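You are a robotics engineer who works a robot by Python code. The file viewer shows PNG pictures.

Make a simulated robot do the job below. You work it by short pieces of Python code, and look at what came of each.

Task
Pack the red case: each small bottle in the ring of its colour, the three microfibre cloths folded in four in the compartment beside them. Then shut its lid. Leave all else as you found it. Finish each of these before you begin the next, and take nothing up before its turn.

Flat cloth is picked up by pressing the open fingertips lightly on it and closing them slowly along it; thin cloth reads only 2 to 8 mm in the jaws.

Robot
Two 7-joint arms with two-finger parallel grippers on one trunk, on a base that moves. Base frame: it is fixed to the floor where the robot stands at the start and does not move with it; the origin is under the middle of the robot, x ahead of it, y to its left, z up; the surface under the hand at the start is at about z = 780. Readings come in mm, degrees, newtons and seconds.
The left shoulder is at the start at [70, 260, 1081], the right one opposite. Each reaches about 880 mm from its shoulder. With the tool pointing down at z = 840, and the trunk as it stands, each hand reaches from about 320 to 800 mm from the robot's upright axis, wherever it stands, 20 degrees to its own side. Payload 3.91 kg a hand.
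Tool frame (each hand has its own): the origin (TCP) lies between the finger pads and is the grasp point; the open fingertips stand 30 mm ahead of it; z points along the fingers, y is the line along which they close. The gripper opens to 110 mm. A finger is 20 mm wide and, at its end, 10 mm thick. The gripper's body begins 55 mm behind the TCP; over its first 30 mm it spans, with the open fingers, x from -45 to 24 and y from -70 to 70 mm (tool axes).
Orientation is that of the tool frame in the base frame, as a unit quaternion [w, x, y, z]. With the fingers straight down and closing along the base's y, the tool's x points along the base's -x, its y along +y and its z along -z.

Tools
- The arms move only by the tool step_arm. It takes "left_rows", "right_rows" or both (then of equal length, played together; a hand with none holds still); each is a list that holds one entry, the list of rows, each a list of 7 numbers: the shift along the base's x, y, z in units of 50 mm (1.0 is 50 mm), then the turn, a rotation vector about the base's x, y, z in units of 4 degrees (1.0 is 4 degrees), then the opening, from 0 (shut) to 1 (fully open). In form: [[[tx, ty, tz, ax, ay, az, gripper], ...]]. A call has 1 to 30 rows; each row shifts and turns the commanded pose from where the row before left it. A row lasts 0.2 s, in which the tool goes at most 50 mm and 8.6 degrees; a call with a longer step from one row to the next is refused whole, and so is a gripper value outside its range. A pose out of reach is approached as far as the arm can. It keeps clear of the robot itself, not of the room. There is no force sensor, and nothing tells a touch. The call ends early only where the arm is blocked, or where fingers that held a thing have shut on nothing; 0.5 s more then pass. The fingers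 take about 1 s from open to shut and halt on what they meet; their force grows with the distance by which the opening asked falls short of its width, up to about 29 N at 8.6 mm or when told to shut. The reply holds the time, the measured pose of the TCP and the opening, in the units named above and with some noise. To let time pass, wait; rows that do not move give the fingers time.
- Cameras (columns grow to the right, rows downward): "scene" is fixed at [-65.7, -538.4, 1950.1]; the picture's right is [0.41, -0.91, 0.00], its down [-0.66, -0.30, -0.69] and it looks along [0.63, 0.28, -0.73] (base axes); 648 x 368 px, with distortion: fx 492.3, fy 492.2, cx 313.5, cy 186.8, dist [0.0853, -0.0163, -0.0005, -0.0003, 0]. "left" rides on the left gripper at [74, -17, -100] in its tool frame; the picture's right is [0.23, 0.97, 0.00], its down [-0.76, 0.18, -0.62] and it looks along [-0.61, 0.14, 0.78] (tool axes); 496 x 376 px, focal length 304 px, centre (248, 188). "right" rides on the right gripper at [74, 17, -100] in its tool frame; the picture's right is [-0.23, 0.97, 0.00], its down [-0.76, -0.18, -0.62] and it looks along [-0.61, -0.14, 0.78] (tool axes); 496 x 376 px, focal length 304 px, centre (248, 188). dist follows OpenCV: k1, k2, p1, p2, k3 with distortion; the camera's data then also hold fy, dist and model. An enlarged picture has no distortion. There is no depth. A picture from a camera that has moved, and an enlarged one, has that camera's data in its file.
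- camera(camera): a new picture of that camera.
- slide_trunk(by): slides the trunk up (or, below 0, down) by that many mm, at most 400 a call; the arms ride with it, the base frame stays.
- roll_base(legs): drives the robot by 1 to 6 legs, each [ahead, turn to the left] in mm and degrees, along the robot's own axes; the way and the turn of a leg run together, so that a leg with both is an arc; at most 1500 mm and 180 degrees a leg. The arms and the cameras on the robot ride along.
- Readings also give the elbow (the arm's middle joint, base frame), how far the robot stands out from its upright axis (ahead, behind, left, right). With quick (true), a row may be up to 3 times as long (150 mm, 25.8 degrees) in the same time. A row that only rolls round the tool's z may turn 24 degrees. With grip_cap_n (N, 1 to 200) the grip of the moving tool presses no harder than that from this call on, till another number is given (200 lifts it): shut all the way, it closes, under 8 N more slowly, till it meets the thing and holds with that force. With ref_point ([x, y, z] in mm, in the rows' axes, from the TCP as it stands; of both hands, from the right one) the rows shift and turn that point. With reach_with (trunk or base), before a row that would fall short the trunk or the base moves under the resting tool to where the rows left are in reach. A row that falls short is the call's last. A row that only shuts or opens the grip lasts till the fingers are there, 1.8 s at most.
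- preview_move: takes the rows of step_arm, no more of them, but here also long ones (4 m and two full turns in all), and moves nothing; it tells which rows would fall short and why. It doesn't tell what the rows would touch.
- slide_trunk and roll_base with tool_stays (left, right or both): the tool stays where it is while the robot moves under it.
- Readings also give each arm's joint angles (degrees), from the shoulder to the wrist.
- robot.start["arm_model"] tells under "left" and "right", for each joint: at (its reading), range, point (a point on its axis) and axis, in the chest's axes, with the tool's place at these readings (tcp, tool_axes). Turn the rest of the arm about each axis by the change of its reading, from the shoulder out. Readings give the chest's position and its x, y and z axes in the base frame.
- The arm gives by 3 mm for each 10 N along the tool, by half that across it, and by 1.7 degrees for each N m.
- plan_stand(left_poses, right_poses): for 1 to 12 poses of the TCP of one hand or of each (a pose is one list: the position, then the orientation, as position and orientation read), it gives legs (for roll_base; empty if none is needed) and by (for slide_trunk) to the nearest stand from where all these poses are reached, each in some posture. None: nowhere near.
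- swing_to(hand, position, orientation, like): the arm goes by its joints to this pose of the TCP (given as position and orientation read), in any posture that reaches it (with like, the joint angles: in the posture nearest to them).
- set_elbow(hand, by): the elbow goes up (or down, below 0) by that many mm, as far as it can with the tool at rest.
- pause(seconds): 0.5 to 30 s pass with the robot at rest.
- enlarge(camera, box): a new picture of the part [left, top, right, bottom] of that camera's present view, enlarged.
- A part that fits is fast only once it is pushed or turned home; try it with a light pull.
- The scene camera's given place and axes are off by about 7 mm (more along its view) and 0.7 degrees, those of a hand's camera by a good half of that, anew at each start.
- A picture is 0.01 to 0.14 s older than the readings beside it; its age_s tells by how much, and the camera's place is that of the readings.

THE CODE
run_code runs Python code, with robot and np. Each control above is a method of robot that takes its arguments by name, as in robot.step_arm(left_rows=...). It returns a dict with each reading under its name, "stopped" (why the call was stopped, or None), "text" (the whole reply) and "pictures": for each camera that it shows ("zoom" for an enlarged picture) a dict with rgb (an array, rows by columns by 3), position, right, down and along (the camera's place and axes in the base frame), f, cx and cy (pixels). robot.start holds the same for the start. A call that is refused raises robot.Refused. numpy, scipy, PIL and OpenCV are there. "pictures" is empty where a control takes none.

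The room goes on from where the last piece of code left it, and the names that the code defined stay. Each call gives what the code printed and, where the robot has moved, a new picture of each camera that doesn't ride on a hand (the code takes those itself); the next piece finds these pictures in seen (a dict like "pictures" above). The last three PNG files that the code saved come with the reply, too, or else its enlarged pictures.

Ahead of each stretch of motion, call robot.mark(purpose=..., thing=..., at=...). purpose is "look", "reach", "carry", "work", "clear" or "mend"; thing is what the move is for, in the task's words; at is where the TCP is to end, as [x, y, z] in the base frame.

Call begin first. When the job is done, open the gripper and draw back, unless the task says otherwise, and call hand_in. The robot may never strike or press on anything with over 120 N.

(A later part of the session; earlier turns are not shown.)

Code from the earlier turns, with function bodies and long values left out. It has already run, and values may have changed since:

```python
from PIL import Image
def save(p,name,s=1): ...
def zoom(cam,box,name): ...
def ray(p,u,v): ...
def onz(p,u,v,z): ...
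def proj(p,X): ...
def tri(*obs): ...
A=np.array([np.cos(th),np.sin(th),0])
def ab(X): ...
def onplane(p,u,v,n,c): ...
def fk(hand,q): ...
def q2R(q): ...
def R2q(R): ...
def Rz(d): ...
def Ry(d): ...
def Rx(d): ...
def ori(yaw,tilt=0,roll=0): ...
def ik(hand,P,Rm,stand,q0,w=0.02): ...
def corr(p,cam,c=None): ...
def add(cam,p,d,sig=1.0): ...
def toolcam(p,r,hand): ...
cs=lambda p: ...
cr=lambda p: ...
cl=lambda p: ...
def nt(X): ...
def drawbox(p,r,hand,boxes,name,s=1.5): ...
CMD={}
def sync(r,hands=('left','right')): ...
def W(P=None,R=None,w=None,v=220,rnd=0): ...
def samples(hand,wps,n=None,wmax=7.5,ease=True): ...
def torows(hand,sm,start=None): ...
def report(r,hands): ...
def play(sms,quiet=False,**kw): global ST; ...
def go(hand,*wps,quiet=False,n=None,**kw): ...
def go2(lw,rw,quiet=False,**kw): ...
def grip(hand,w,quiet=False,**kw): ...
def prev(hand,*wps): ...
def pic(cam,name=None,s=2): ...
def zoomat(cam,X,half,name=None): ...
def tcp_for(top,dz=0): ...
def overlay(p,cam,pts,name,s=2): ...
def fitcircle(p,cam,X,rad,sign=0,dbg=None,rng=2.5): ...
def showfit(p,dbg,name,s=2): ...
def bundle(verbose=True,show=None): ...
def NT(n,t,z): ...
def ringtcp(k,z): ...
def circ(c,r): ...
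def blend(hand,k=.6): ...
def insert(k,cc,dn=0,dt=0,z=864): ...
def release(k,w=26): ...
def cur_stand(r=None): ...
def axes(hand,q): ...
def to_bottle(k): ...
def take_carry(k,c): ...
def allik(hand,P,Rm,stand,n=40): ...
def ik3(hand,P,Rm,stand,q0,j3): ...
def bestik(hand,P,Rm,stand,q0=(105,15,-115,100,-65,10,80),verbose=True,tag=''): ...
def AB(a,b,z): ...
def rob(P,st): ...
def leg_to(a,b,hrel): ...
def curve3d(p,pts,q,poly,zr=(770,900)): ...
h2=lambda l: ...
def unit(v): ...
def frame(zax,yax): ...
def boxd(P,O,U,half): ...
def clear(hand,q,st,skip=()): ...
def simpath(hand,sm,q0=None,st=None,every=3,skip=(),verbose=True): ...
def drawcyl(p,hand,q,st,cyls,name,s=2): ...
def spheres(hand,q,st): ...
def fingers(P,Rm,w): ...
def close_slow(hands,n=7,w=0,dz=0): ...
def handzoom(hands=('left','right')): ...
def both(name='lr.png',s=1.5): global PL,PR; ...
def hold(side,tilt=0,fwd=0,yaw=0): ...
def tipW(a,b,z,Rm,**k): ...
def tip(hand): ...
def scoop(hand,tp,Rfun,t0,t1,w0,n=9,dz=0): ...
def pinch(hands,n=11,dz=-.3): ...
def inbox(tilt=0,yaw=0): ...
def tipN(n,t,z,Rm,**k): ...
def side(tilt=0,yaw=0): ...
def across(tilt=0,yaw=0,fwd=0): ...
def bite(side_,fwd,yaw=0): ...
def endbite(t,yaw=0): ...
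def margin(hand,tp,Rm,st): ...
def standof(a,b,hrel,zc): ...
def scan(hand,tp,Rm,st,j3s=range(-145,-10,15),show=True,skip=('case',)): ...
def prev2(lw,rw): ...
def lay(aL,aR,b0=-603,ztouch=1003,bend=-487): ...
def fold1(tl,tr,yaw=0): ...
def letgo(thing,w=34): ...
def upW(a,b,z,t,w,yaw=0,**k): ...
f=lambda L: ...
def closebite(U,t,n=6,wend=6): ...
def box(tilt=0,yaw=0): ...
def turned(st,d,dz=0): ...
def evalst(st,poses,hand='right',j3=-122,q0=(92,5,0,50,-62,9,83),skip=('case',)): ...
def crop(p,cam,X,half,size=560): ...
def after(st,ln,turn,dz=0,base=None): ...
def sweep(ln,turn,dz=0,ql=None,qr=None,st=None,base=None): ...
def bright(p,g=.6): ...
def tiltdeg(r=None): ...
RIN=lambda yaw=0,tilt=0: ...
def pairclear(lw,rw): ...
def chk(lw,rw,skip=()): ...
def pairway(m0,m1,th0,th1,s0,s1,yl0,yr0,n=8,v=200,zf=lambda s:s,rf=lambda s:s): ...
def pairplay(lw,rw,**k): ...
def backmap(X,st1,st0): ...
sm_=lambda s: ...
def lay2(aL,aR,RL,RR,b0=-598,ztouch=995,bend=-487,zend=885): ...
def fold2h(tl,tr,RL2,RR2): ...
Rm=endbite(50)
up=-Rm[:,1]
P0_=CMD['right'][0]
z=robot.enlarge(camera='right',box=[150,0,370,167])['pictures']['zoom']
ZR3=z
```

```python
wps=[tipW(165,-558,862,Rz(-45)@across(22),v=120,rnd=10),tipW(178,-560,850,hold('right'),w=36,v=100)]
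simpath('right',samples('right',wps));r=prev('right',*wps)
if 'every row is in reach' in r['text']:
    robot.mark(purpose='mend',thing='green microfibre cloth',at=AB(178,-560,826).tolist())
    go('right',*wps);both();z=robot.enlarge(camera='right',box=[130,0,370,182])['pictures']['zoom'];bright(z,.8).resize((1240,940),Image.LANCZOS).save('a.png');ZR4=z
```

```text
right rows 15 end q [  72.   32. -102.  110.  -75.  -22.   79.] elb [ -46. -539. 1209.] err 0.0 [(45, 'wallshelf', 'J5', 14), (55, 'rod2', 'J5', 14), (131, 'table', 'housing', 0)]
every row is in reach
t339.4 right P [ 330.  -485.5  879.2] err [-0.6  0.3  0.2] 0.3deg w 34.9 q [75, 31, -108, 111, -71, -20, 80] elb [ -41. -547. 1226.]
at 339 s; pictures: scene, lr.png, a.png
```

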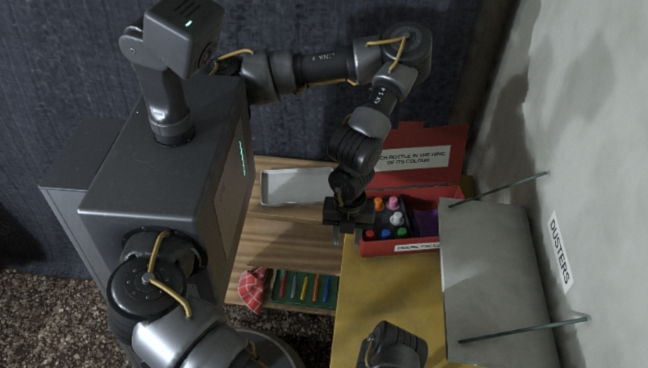

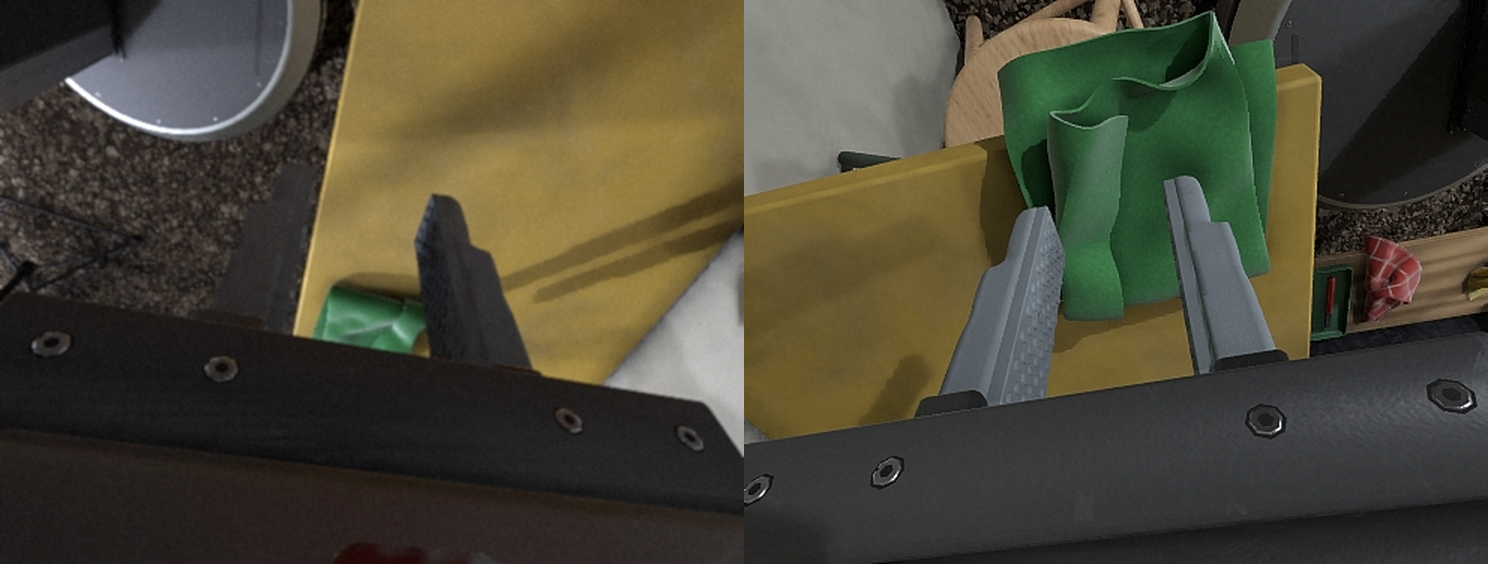

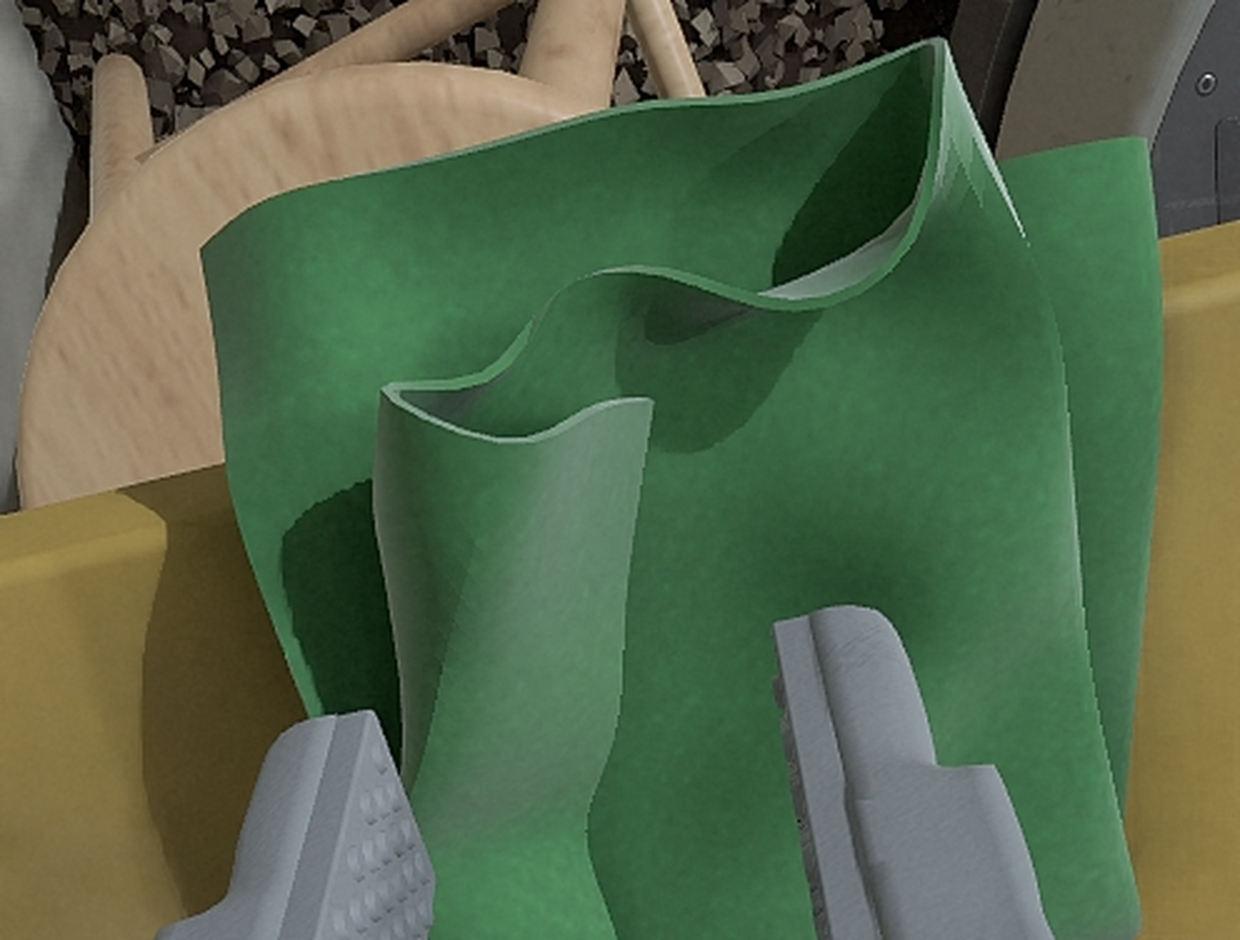

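```python
f25=lambda L:[(x/2.5,y/2.5) for x,y in L]
e4=f25([(203,250),(260,202),(340,175),(450,150),(560,122),(650,102),(780,95),(860,70),(938,42)])
e3=f25([(1116,-200),(1115,0),(1113,300),(1113,640),(1094,750),(1110,850),(1112,915)])
E=curve3d(cr(ZR4),e4,cr(ZR3),e3,(760,840))
print('C3',ab(tri((cr(ZR4),652/2.5,400/2.5),(cr(ZR3),806/2.5,575/2.5))[0]),'fold',ab(tri((cr(ZR4),940/2.5,42/2.5),(cr(ZR3),1108/2.5,925/2.5))[0]))
for z_ in (780,790,800): print([ab(onz(cr(ZR4),x/2.5,y/2.5,z_)).round().tolist() for x,y in [(203,250),(225,470),(310,710),(1145,140),(1003,160)]])
```

```text
[ 143.  -600.2  771. ] 0.2
   [ 138.4 -589.7  778. ] 0.3
   [ 137.5 -579.4  780. ] 0.1
   [ 138.  -566.5  780. ] 0.1
   [ 138.1 -553.7  780.5] 0.3
   [ 138.4 -543.6  781. ] 0.0
   [ 141.2 -529.4  780. ] 0.0
   [ 141.1 -520.4  779. ] 0.3
   [ 140.3 -511.8  779.5] 0.9
C3 [ 167.4 -550.1  789.9] fold [ 140.  -511.8  781.1]
[[141.0, -598.0, 780.0], [166.0, -605.0, 780.0], [201.0, -606.0, 780.0], [155.0, -490.0, 780.0], [154.0, -506.0, 780.0]]
[[140.0, -595.0, 790.0], [163.0, -602.0, 790.0], [197.0, -603.0, 790.0], [153.0, -493.0, 790.0], [151.0, -508.0, 790.0]]
[[138.0, -592.0, 800.0], [160.0, -599.0, 800.0], [192.0, -600.0, 800.0], [150.0, -495.0, 800.0], [149.0, -510.0, 800.0]]
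at 339 s; pictures: none, as the robot has not moved
```

```python
Rm=endbite(60)
wps=[tipW(140,-575,835,Rz(-35)@across(30),v=120,rnd=15),tipW(126,-586,793,Rm,w=36,v=100)]
simpath('right',samples('right',wps),skip=('table',));r=prev('right',*wps)
if 'every row is in reach' in r['text']:
    robot.mark(purpose='mend',thing='green microfibre cloth',at=(AB(148,-586,779)-29*Rm[:,2]).tolist())
    go('right',*wps);both();z=robot.enlarge(camera='right',box=[140,30,380,212])['pictures']['zoom'];bright(z,.7).resize((1240,940),Image.LANCZOS).save('a.png');ZR5=z
```

```text
right rows 16 end q [  54.   50. -112.   74.   -5.   44.  -54.] elb [-149. -431. 1158.] err 0.0 [(52, 'wallshelf', 'J5', 0), (63, 'rod2', 'J5', 0), (183, 'wall', 'cam', 15)]
every row is in reach
t343.3 right P [ 264.3 -532.5  807.6] err [0.2 0.3 0.1] 0.3deg w 34.9 q [53, 51, -110, 74, -7, 43, -55] elb [-150. -428. 1156.]
at 343 s; pictures: scene, lr.png, a.png
```

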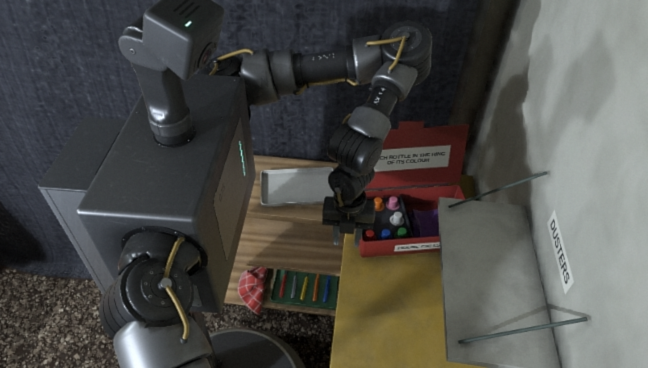

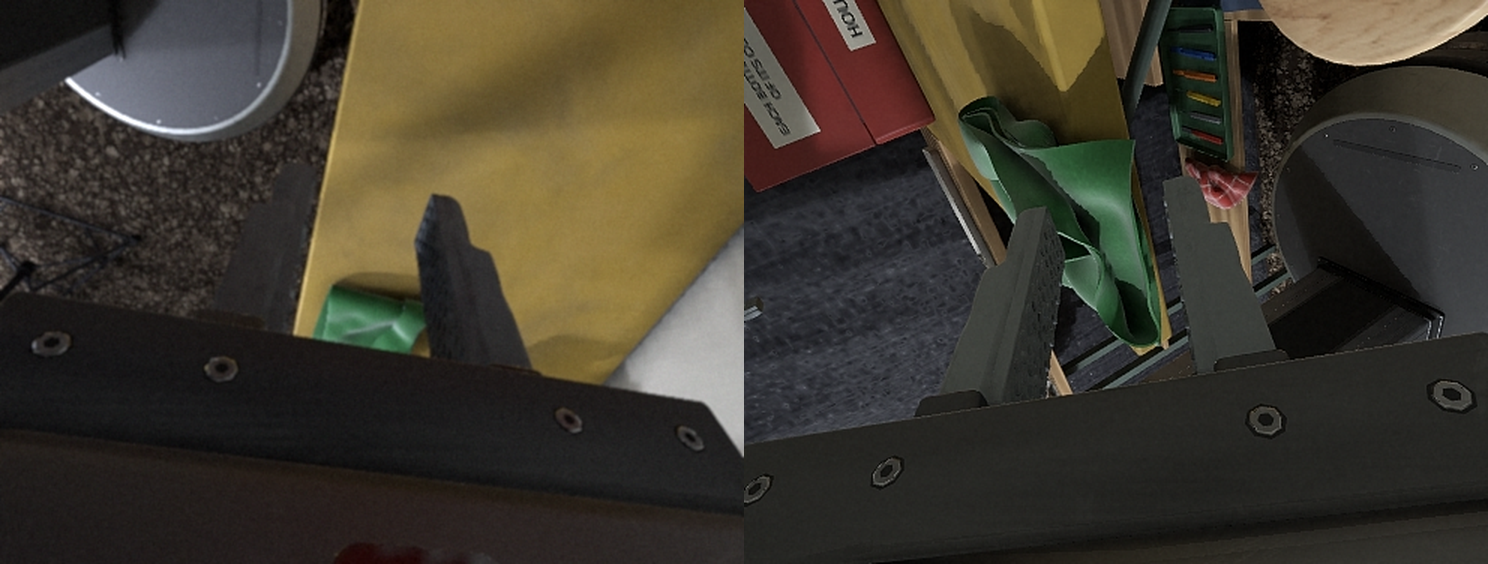

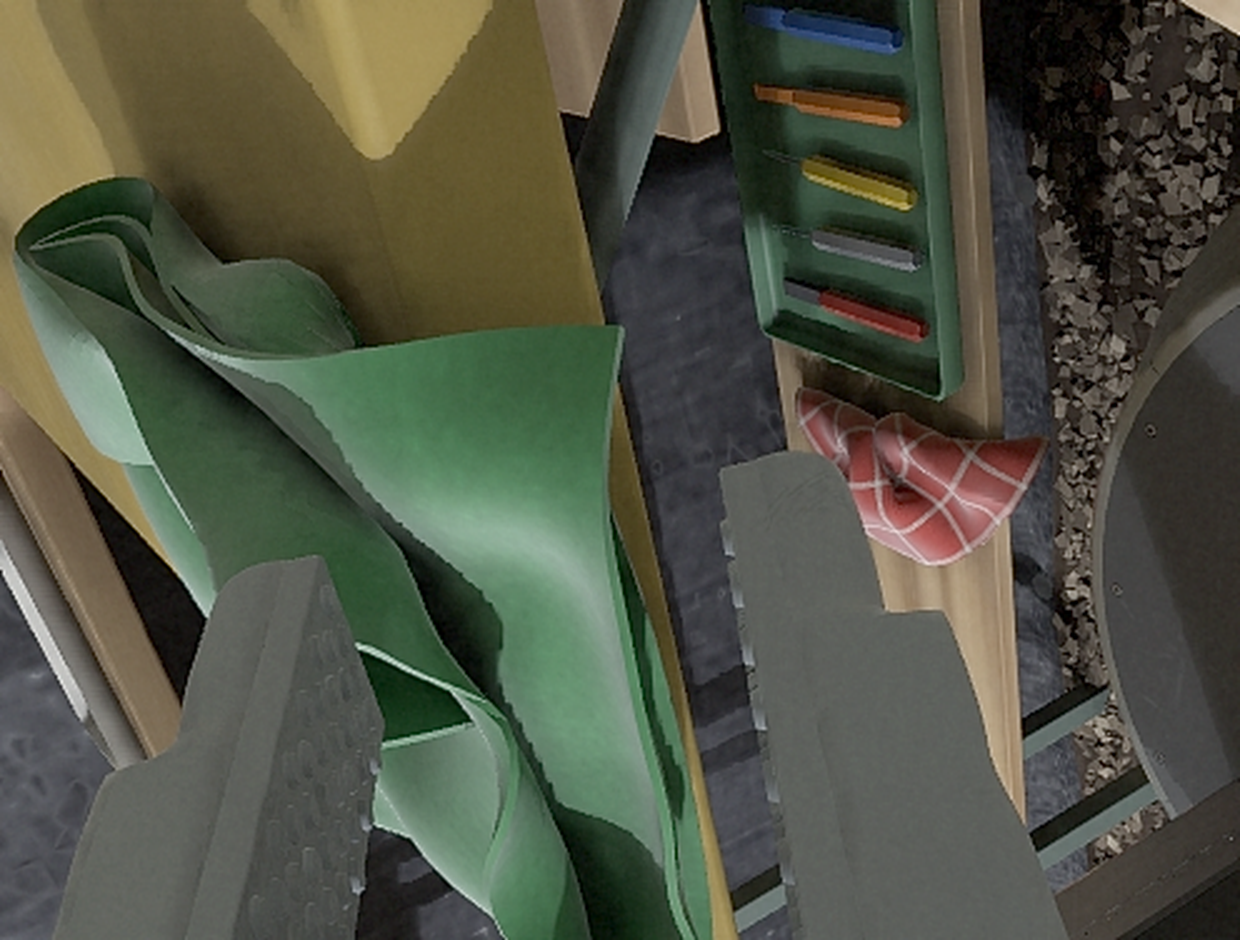

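```python
X,e=tri((cr(ZR4),203/2.5,250/2.5),(cr(ZR5),622/2.5,327/2.5));print(ab(X),e)
E=curve3d(cr(ZR4),e4[:5],cr(ZR5),f25([(622,327),(612,410),(609,520),(622,650),(650,770),(672,900)]),(760,840))
c=ab(X)
if np.linalg.norm(c-[142,-600,772])<6:
    go('right',tipW(148.5,c[1]+12,778,Rm,w=30,v=50),quiet=True)
    pinch(['right'],n=4,dz=0);both();z=robot.enlarge(camera='right',box=[140,30,380,212])['pictures']['zoom'];bright(z,.7).resize((1240,940),Image.LANCZOS).save('a.png')
```

```text
[ 143.  -600.2  770.6] [0.1, 0.1]
   [ 143.1 -600.3  770.5] 0.9
   [ 138.6 -590.   777. ] 0.4
   [ 137.5 -579.4  780. ] 0.0
   [ 137.8 -566.4  781. ] 0.7
   [ 137.9 -553.7  781.5] 0.7
t346.5 right P [ 286.2 -528.8  792.2] err [-0.1 -0.4 -0.3] 0.3deg w 1.9 q [52, 48, -109, 72, -6, 42, -55] elb [-136. -434. 1141.]
at 347 s; pictures: scene, lr.png, a.png
```

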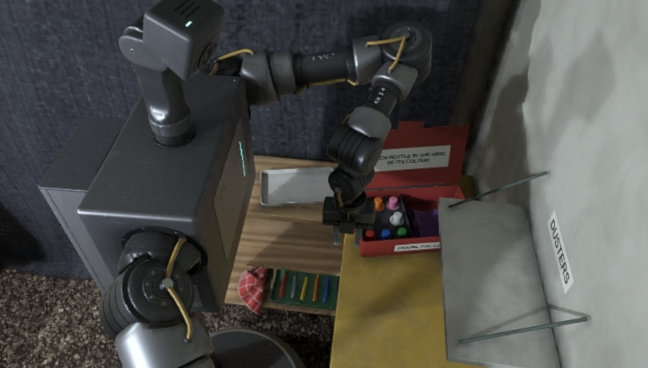

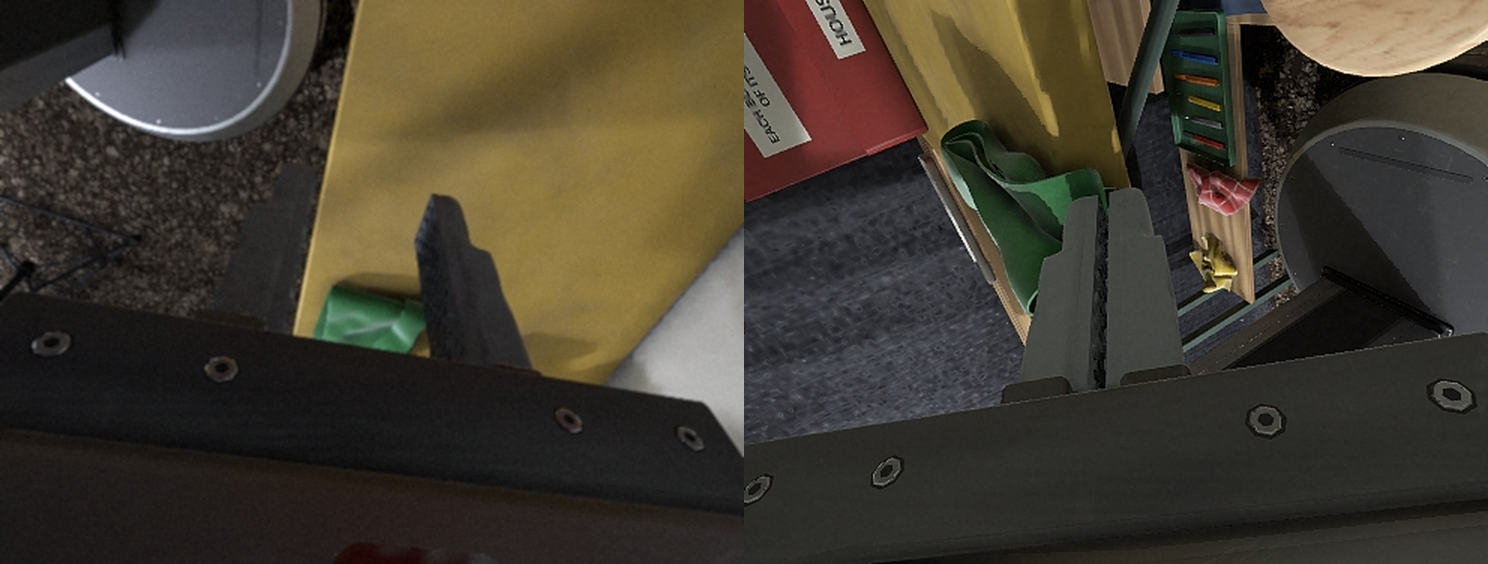

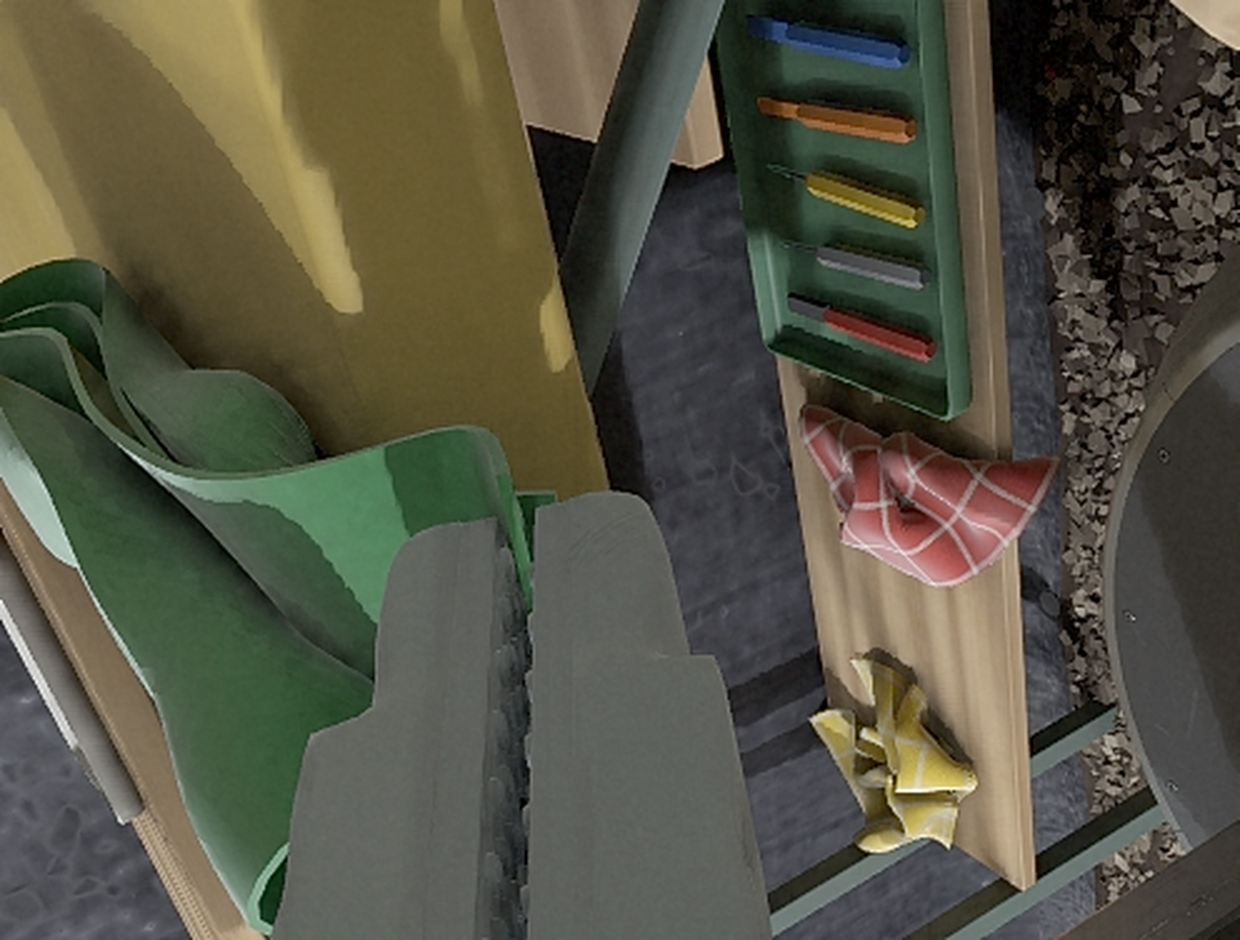

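```python
wps=[tipW(175,-585,830,endbite(42),v=110,rnd=25),tipW(235,-575,940,Rz(-25)@across(15),v=140,rnd=40),tipW(290,-575,1128,hold('right'),v=150)]
simpath('right',samples('right',wps),skip=('table',));print(pairclear([W()],wps));r=prev('right',*wps)
if 'every row is in reach' in r['text']:
    robot.mark(purpose='mend',thing='green microfibre cloth',at=wps[-1]['P'].tolist())
    go('right',*wps);both();z=zoomat('scene',AB(300,-570,900),70);bright(z,.8).resize((1296,744),Image.LANCZOS).save('z.png')
```

```text
right rows 18 end q [ 113.   16. -100.  118.  -76.   18.  104.] elb [  54. -562. 1463.] err 0.0 [(49, 'wallshelf', 'cam', 8), (67, 'rod2', 'cam', 9), (181, 'wall', 'cam', 0), (227, 'rod1', 'housing', 14)]
(110, 'J6', 'housing', 17)
every row is in reach
t350.8 right P [ 442.2 -468.5 1156.7] err [ 0.  -0.3 -0.3] 0.3deg w 1.8 q [118, 15, -106, 118, -69, 20, 105] elb [  59. -553. 1486.]
at 352 s; pictures: scene, lr.png, z.png
```

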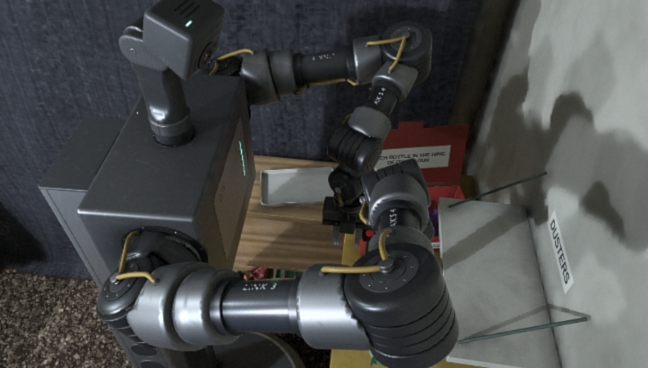

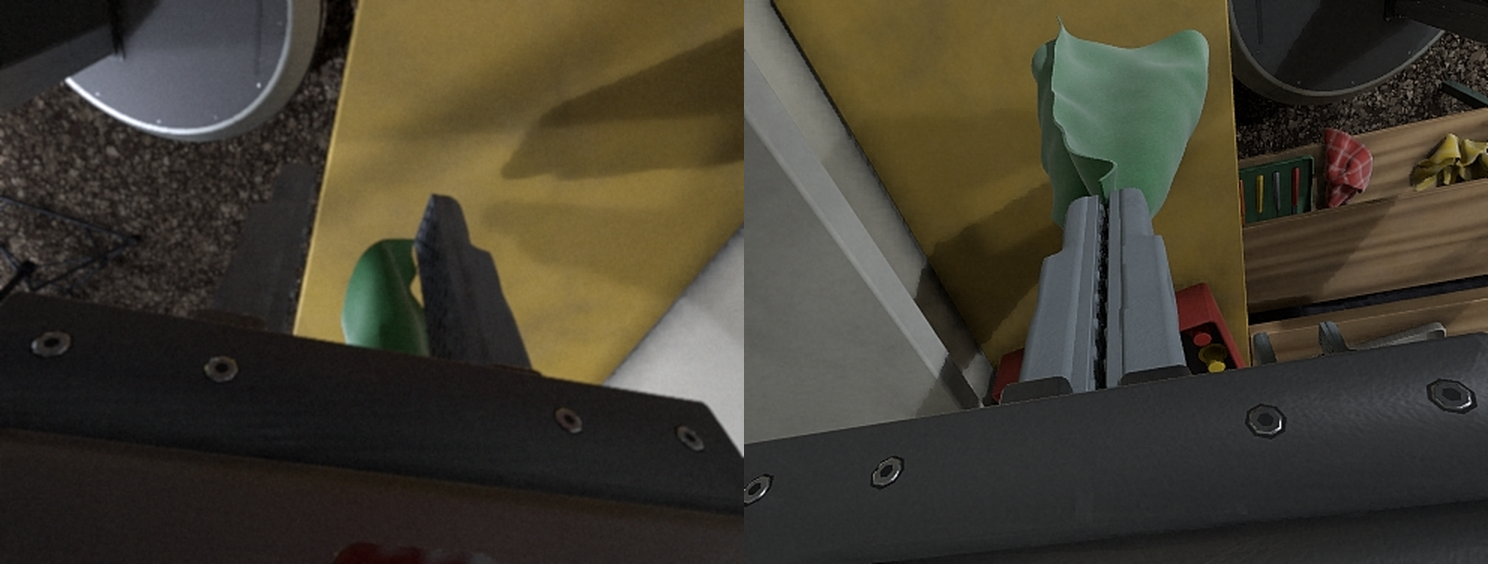

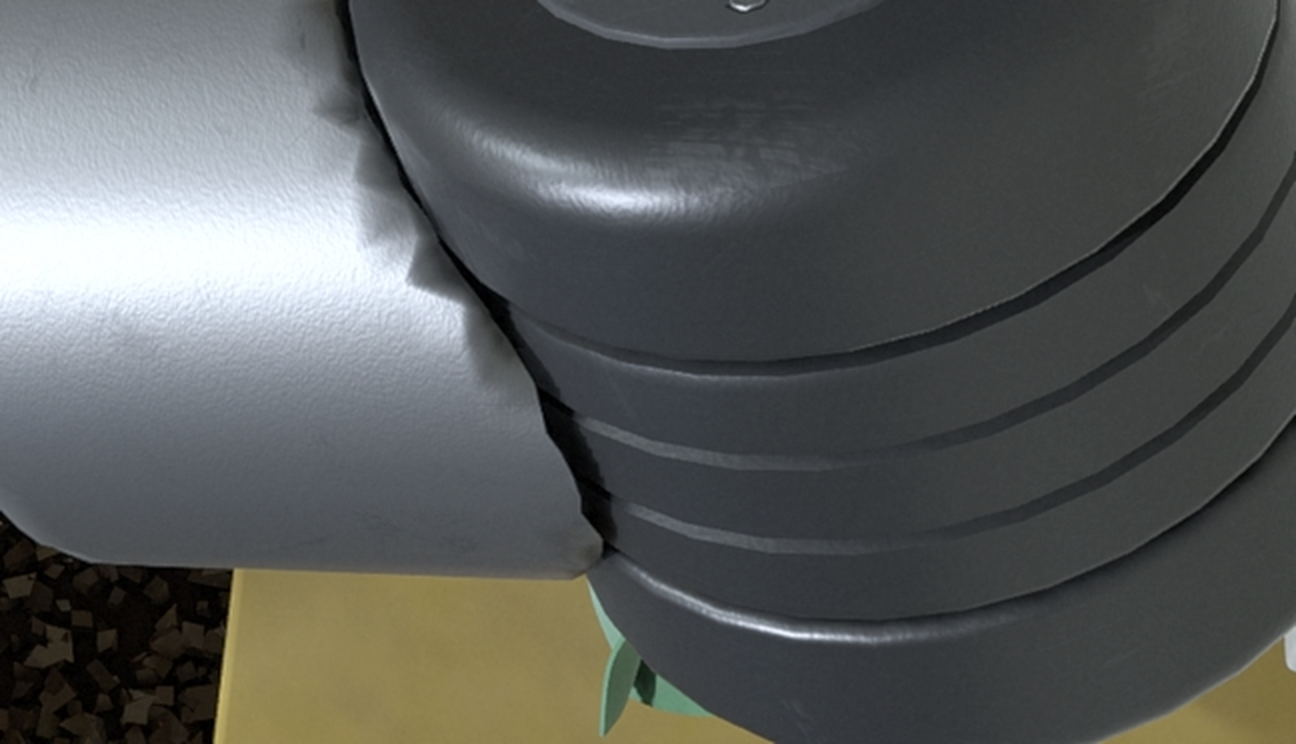

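```python
def onsphere(p,u,v,C,r):
    o,d=ray(p,u,v);b_=(o-C)@d;c_=(o-C)@(o-C)-r*r;return o+d*(-b_+np.sqrt(b_*b_-c_))
Tp=AB(*tip('right'))
print('C1',ab(onsphere(cr(PR),(1060-744)/1.5,18/1.5,Tp,238)),'bulge',ab(onsphere(cr(PR),(1200-744)/1.5,35/1.5,Tp,255)),'low',ab(onsphere(cr(PR),(1037-744)/1.5,55/1.5,Tp,325)))
print([ab(onsphere(cl(PL),x/1.5,y/1.5,Tp,r_)).round() for x,y,r_ in [(412,240,245),(375,245,255),(345,290,260)]])
st=cur_stand()
for tl in (50,70,80):
  for yw in (0,-20,20):
    Rm=hold('left',tl,0,yw);o=[]
    for j3 in (-125,-105):
        q,e,m,pts=ik3('left',AB(370,-540,905)-29*Rm[:,2],Rm,st,np.array([70,40,0,100,-10,20,140.]),j3);o+=[q.round(),round(e),round(m),clear('left',q,st)[0]]
    print(tl,yw,*o)
```

```text
C1 [ 262.1 -604.9  893.5] bulge [ 297.2 -510.4  881.4] low [ 295.2 -644.3  810.5]
[array([ 419., -525.,  926.]), array([ 399., -509.,  907.]), array([ 339., -500.,  884.])]
50 0 [  78.   26. -125.  110.   -6.   -6.   65.] 0 22 (83, 'wallshelf', 'J5') [  66.   31. -105.  109.  -22.   -7.   59.] 0 35 (65, 'lid', 'elbow')
50 -20 [  81.   21. -125.   99.  -13.   16.   55.] 0 22 (30, 'wallshelf', 'J5') [  70.   25. -105.   98.  -32.   14.   47.] 0 42 (27, 'wallshelf', 'J5')
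50 20 [  73.   27. -125.  118.    2.  -31.   71.] 0 22 (98, 'lid', 'elbow') [  60.   32. -105.  118.  -13.  -31.   66.] 0 26 (36, 'lid', 'elbow')
70 0 [  67.   30. -125.  101.   13.   12.   54.] 0 22 (62, 'case', 'cam') [  56.   35. -105.  101.   -4.   12.   47.] 0 42 (20, 'lid', 'elbow')
70 -20 [  71.   24. -125.   88.    3.   36.   52.] 0 22 (72, 'wallshelf', 'J5') [  62.   27. -105.   87.  -19.   35.   40.] 0 42 (51, 'lid', 'elbow')
70 20 [  59.   32. -125.  111.   27.  -12.   50.] 0 22 (27, 'lid', 'elbow') [  47.   37. -105.  111.   12.  -11.   45.] 0 33 (12, 'lid', 'elbow')
80 0 [  61.   30. -125.   95.   23.   22.   54.] 0 22 (35, 'lid', 'elbow') [  51.   34. -105.   95.    5.   24.   45.] 0 42 (6, 'lid', 'elbow')
80 -20 [  66.   23. -125.   81.   14.   46.   55.] 0 22 (50, 'table', 'cam') [  58.   26. -105.   81.  -12.   46.   40.] 0 42 (34, 'lid', 'elbow')
80 20 [  54.   32. -125.  105.   37.   -1.   47.] 0 22 (7, 'lid', 'elbow') [  43.   36. -105.  105.   21.    2.   41.] 0 39 (8, 'lid', 'elbow')
at 352 s; pictures: none, as the robot has not moved
```

```python
lw=[tipW(425,-540,945,hold('left',60,0,-8),w=50,v=110)];rw=[tipW(228,-570,1132,hold('right'),v=60)]
chk(lw,rw);r=prev2(lw,rw)
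robot.mark(purpose='mend',thing='green microfibre cloth',at=lw[-1]['P'].tolist())
go2(lw,rw);both()
```

```text
left rows 10 end q [  66.   41. -102.  108.  -22.   14.   50.] elb [ 869. -470. 1193.] err 0.0 [(69, 'case', 'cam', 9), (75, 'back', 'elbow', 8), (79, 'wallshelf', 'J6', 9), (99, 'rod1', 'J6', 7)]
right rows 7 end q [ 119.   24. -108.  125.  -70.   19.  101.] elb [  -2. -535. 1488.] err 0.0 [(115, 'wallshelf', 'housing', 0), (119, 'rod2', 'housing', 2), (233, 'wall', 'housing', 0)]
pair (120, 'J6', 'housing', 0)
every row is in reach
t358.0 left P [ 586.6 -392.7  959.9] err [ 0.2 -0.4  0.4] 0.2deg w 50.2 q [66, 41, -101, 108, -22, 14, 49] elb [ 870. -468. 1191.]
t358.0 right P [ 380.8 -481.  1159.8] err [-0.5  0.1 -1.2] 0.3deg w 1.8 q [119, 25, -107, 125, -71, 19, 101] elb [  -3. -536. 1485.]
at 358 s; pictures: scene, lr.png
```

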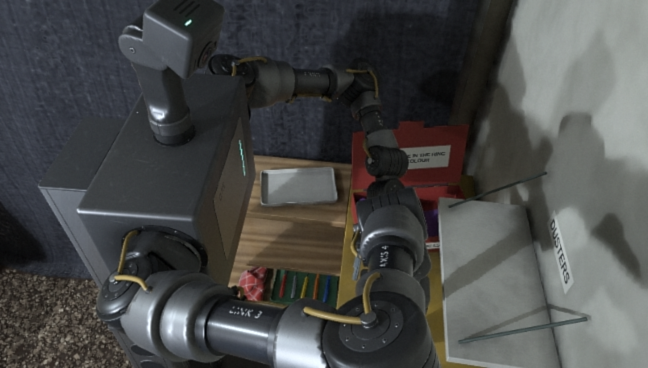

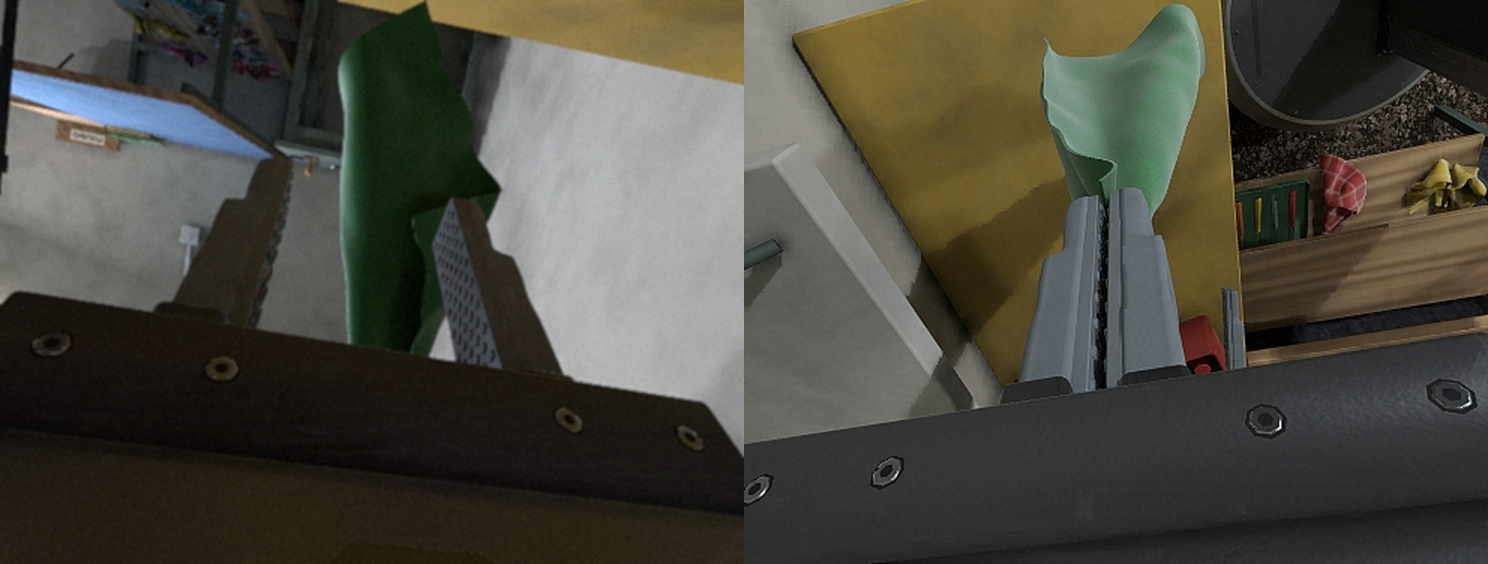

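```python
both()
z=robot.enlarge(camera='left',box=[130,0,447,240])['pictures']['zoom'];bright(z,.55).resize((1240,940),Image.LANCZOS).rotate(180).save('a.png');ZL6=z
Tp=AB(*tip('right'))
def onsphere2(p,u,v,C,r):
    o,d=ray(p,u,v);b_=(o-C)@d;c_=(o-C)@(o-C)-r*r;D=b_*b_-c_
    return [ab(o+d*(-b_+s*np.sqrt(max(D,0)))).round() for s in (-1,1)]
for x,y in [(500,190),(425,3),(413,213),(340,65)]: print([ab(onplane(cl(PL),x/1.5,y/1.5,A,a_)).round() for a_ in (200,260,320)])
```

```text
[array([ 200., -637.,  905.]), array([ 260., -623.,  912.]), array([ 320., -608.,  919.])]
[array([ 200., -548.,  779.]), array([ 260., -548.,  806.]), array([ 320., -547.,  833.])]
[array([ 200., -572.,  937.]), array([ 260., -568.,  939.]), array([ 320., -564.,  941.])]
[array([ 200., -492.,  836.]), array([ 260., -501.,  854.]), array([ 320., -509.,  872.])]
at 363 s; pictures: lr.png, a.png
```

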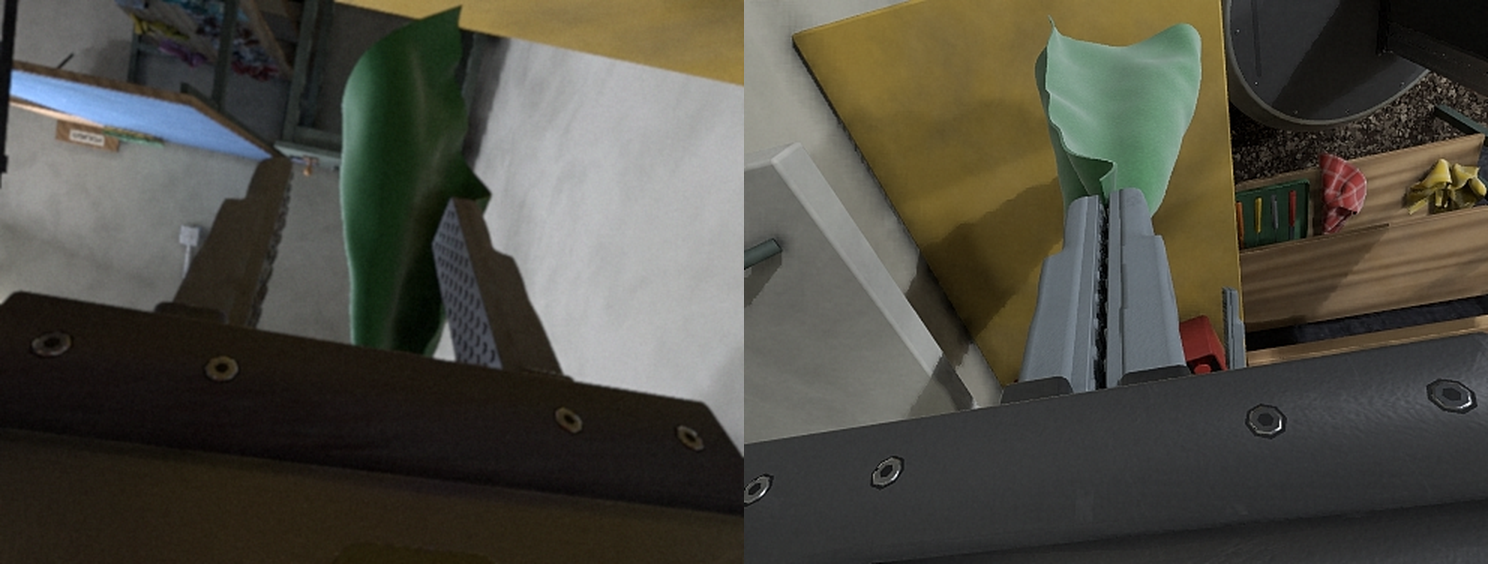

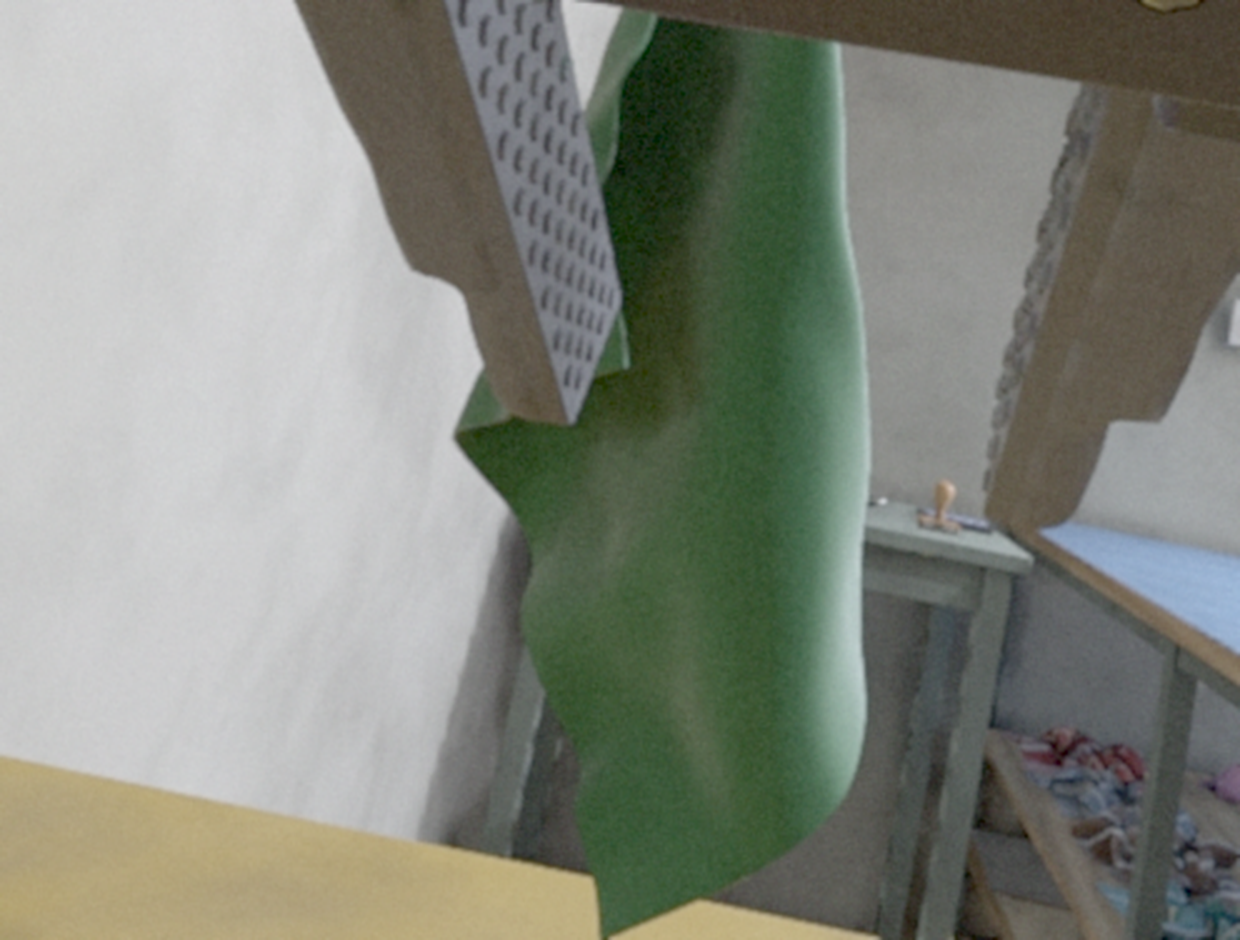

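```python
lw=[tipW(410,-550,975,hold('left',58,0,15),w=50,v=30)];rw=[tipW(226,-510,1138,hold('right',0,0,-50),v=25)]
chk(lw,rw);r=prev2(lw,rw)
go2(lw,rw);ST=robot.pause(seconds=6);both();z=robot.enlarge(camera='left',box=[110,0,427,240])['pictures']['zoom'];bright(z,.55).resize((1240,940),Image.LANCZOS).rotate(180).save('a.png');ZL7=z
```

```text
left rows 7 end q [ 62.  43. -98. 124. -16. -18.  63.] elb [ 882. -450. 1178.] err 0.0 [(64, 'back', 'elbow', 3), (71, 'lid', 'elbow', 6), (72, 'case', 'cam', 0), (89, 'wallshelf', 'housing', 3)]
right rows 14 end q [ 121.   25. -104.  138.  -69.   19.  165.] elb [  -4. -528. 1500.] err 0.0 [(121, 'wallshelf', 'housing', 0), (123, 'rod2', 'housing', 0), (239, 'wall', 'housing', 0)]
pair (226, 'housing', 'housing', 13)
every row is in reach
t366.6 left P [ 571.1 -397.1  991.4] err [ 0.1 -0.   1. ] 0.2deg w 50.2 q [61, 43, -96, 124, -16, -18, 63] elb [ 881. -450. 1176.]
t366.6 right P [ 362.3 -423.4 1166.7] err [ 0.   0.8 -0.3] 0.1deg w 1.8 q [121, 25, -103, 138, -69, 19, 165] elb [  -5. -529. 1498.]
at 373 s; pictures: scene, lr.png, a.png
```

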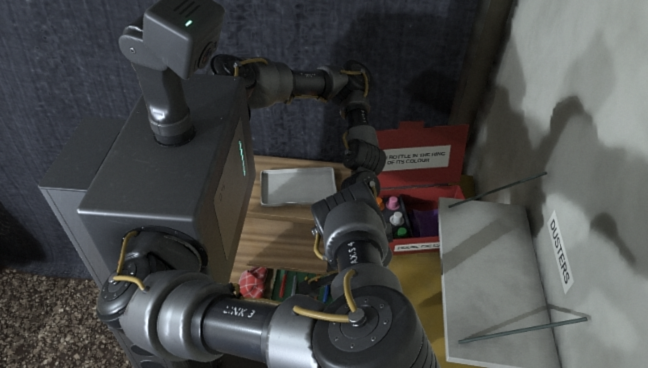

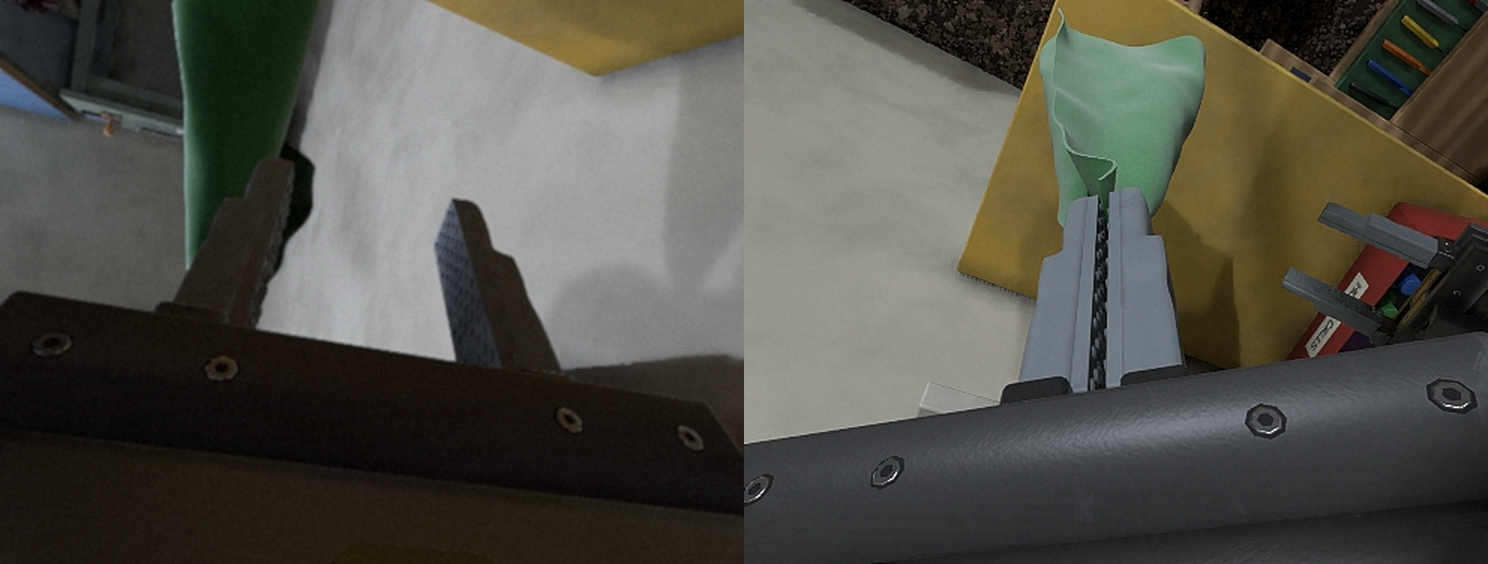

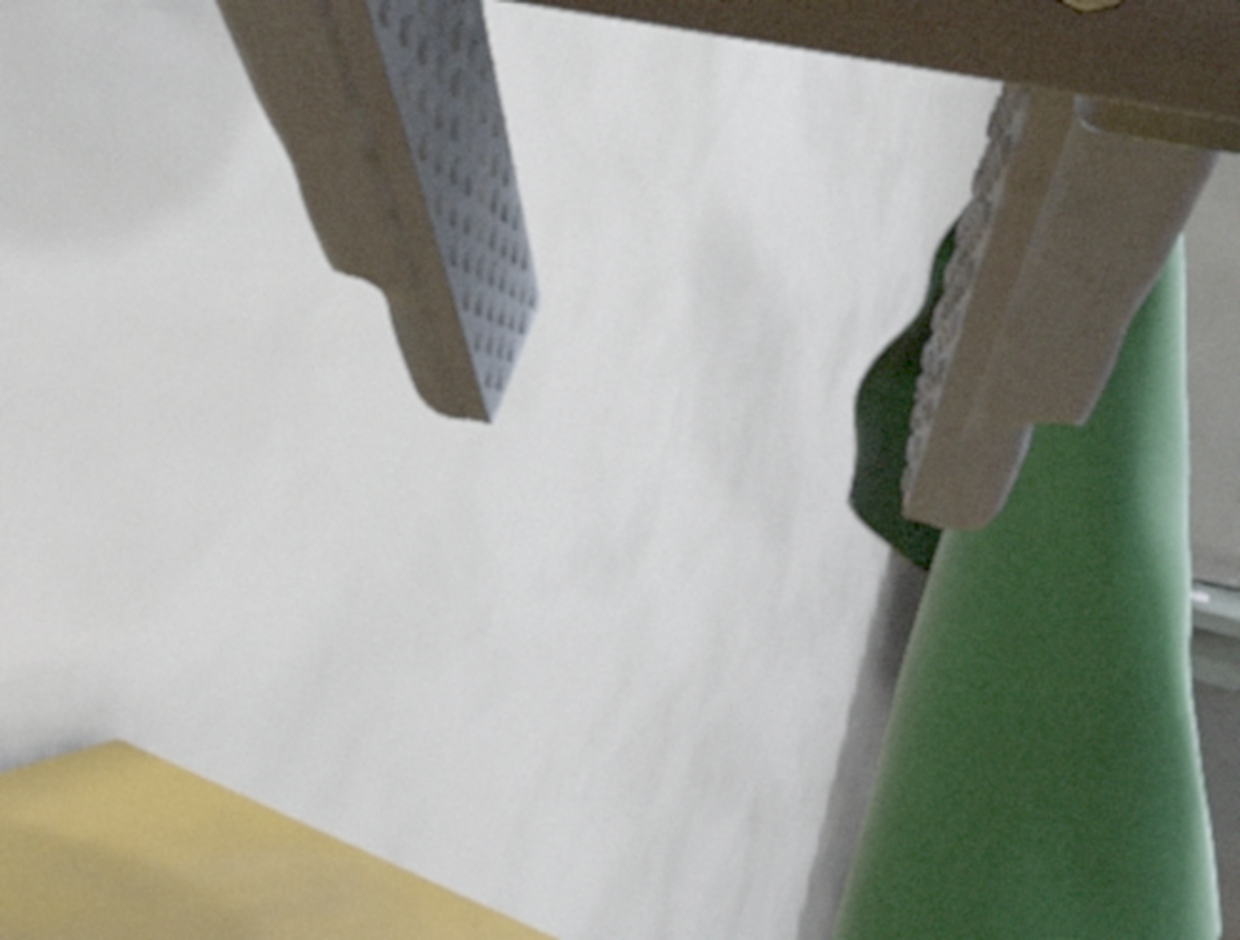

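```python
def inhand(p,tipab,yaw):
    "the picture's camera as seen from the right hand's tip, with the hand at yaw 0"
    q=dict(p);Rq=Rz(-yaw);q['position']=Rq@(np.array(p['position'])-AB(*tipab))
    for k in ('right','down','along'): q[k]=Rq@np.array(p[k])
    return q
q6=inhand(cl(ZL6),(228,-570,1131),0);q7=inhand(cl(ZL7),(226,-510,1138),-50);qr=inhand(cr(PR),(226,-510,1138),-50)
un=lambda x,y:((1240-x)/2.5,(940-y)/2.5)
X,e=tri((q6,*un(455,435)),(q7,*un(850,500)));print('vertex',ab(X),e,np.linalg.norm(X),proj(qr,X)*1.5+[744,0])
X,e=tri((q6,*un(455,435)),(qr,(1061-744)/1.5,10/1.5));print('vertex=near corner?',ab(X),e,np.linalg.norm(X))
X,e=tri((q6,*un(628,368)),(qr,(1061-744)/1.5,10/1.5));print('corner=near corner?',ab(X),e,np.linalg.norm(X))
X,e=tri((q7,*un(850,500)),(qr,(1061-744)/1.5,10/1.5));print('v7=near corner?',ab(X),e,np.linalg.norm(X))
X,e=tri((q6,*un(628,368)),(q7,*un(850,500)));print('corner=v7?',ab(X),e,np.linalg.norm(X))
both();z=robot.enlarge(camera='right',box=[160,0,340,170])['pictures']['zoom'];bright(z,1).resize((992,int(992*z['rgb'].shape[0]/z['rgb'].shape[1])),Image.LANCZOS).save('a.png')
z=zoomat('scene',AB(230,-520,900),70);bright(z,.8).resize((1296,744),Image.LANCZOS).save('z.png')
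```

```text
vertex [  50.9  -47.  -203. ] [10.7, 10.7] 214.4949649758707 [[1065.8  150.8]]
vertex=near corner? [ -30.3  -45.3 -225. ] [19.7, 19.7] 231.5137576905528
corner=near corner? [ -38.6  -19.8 -191.6] [1.9, 1.9] 196.44401238011812
v7=near corner? [   2.8  -43.8 -201.3] [44.7, 44.7] 206.03439033326453
corner=v7? [  70.1   -6.3 -187.9] [0.9, 0.9] 200.6574444170961
at 373 s; pictures: lr.png, a.png, z.png
```

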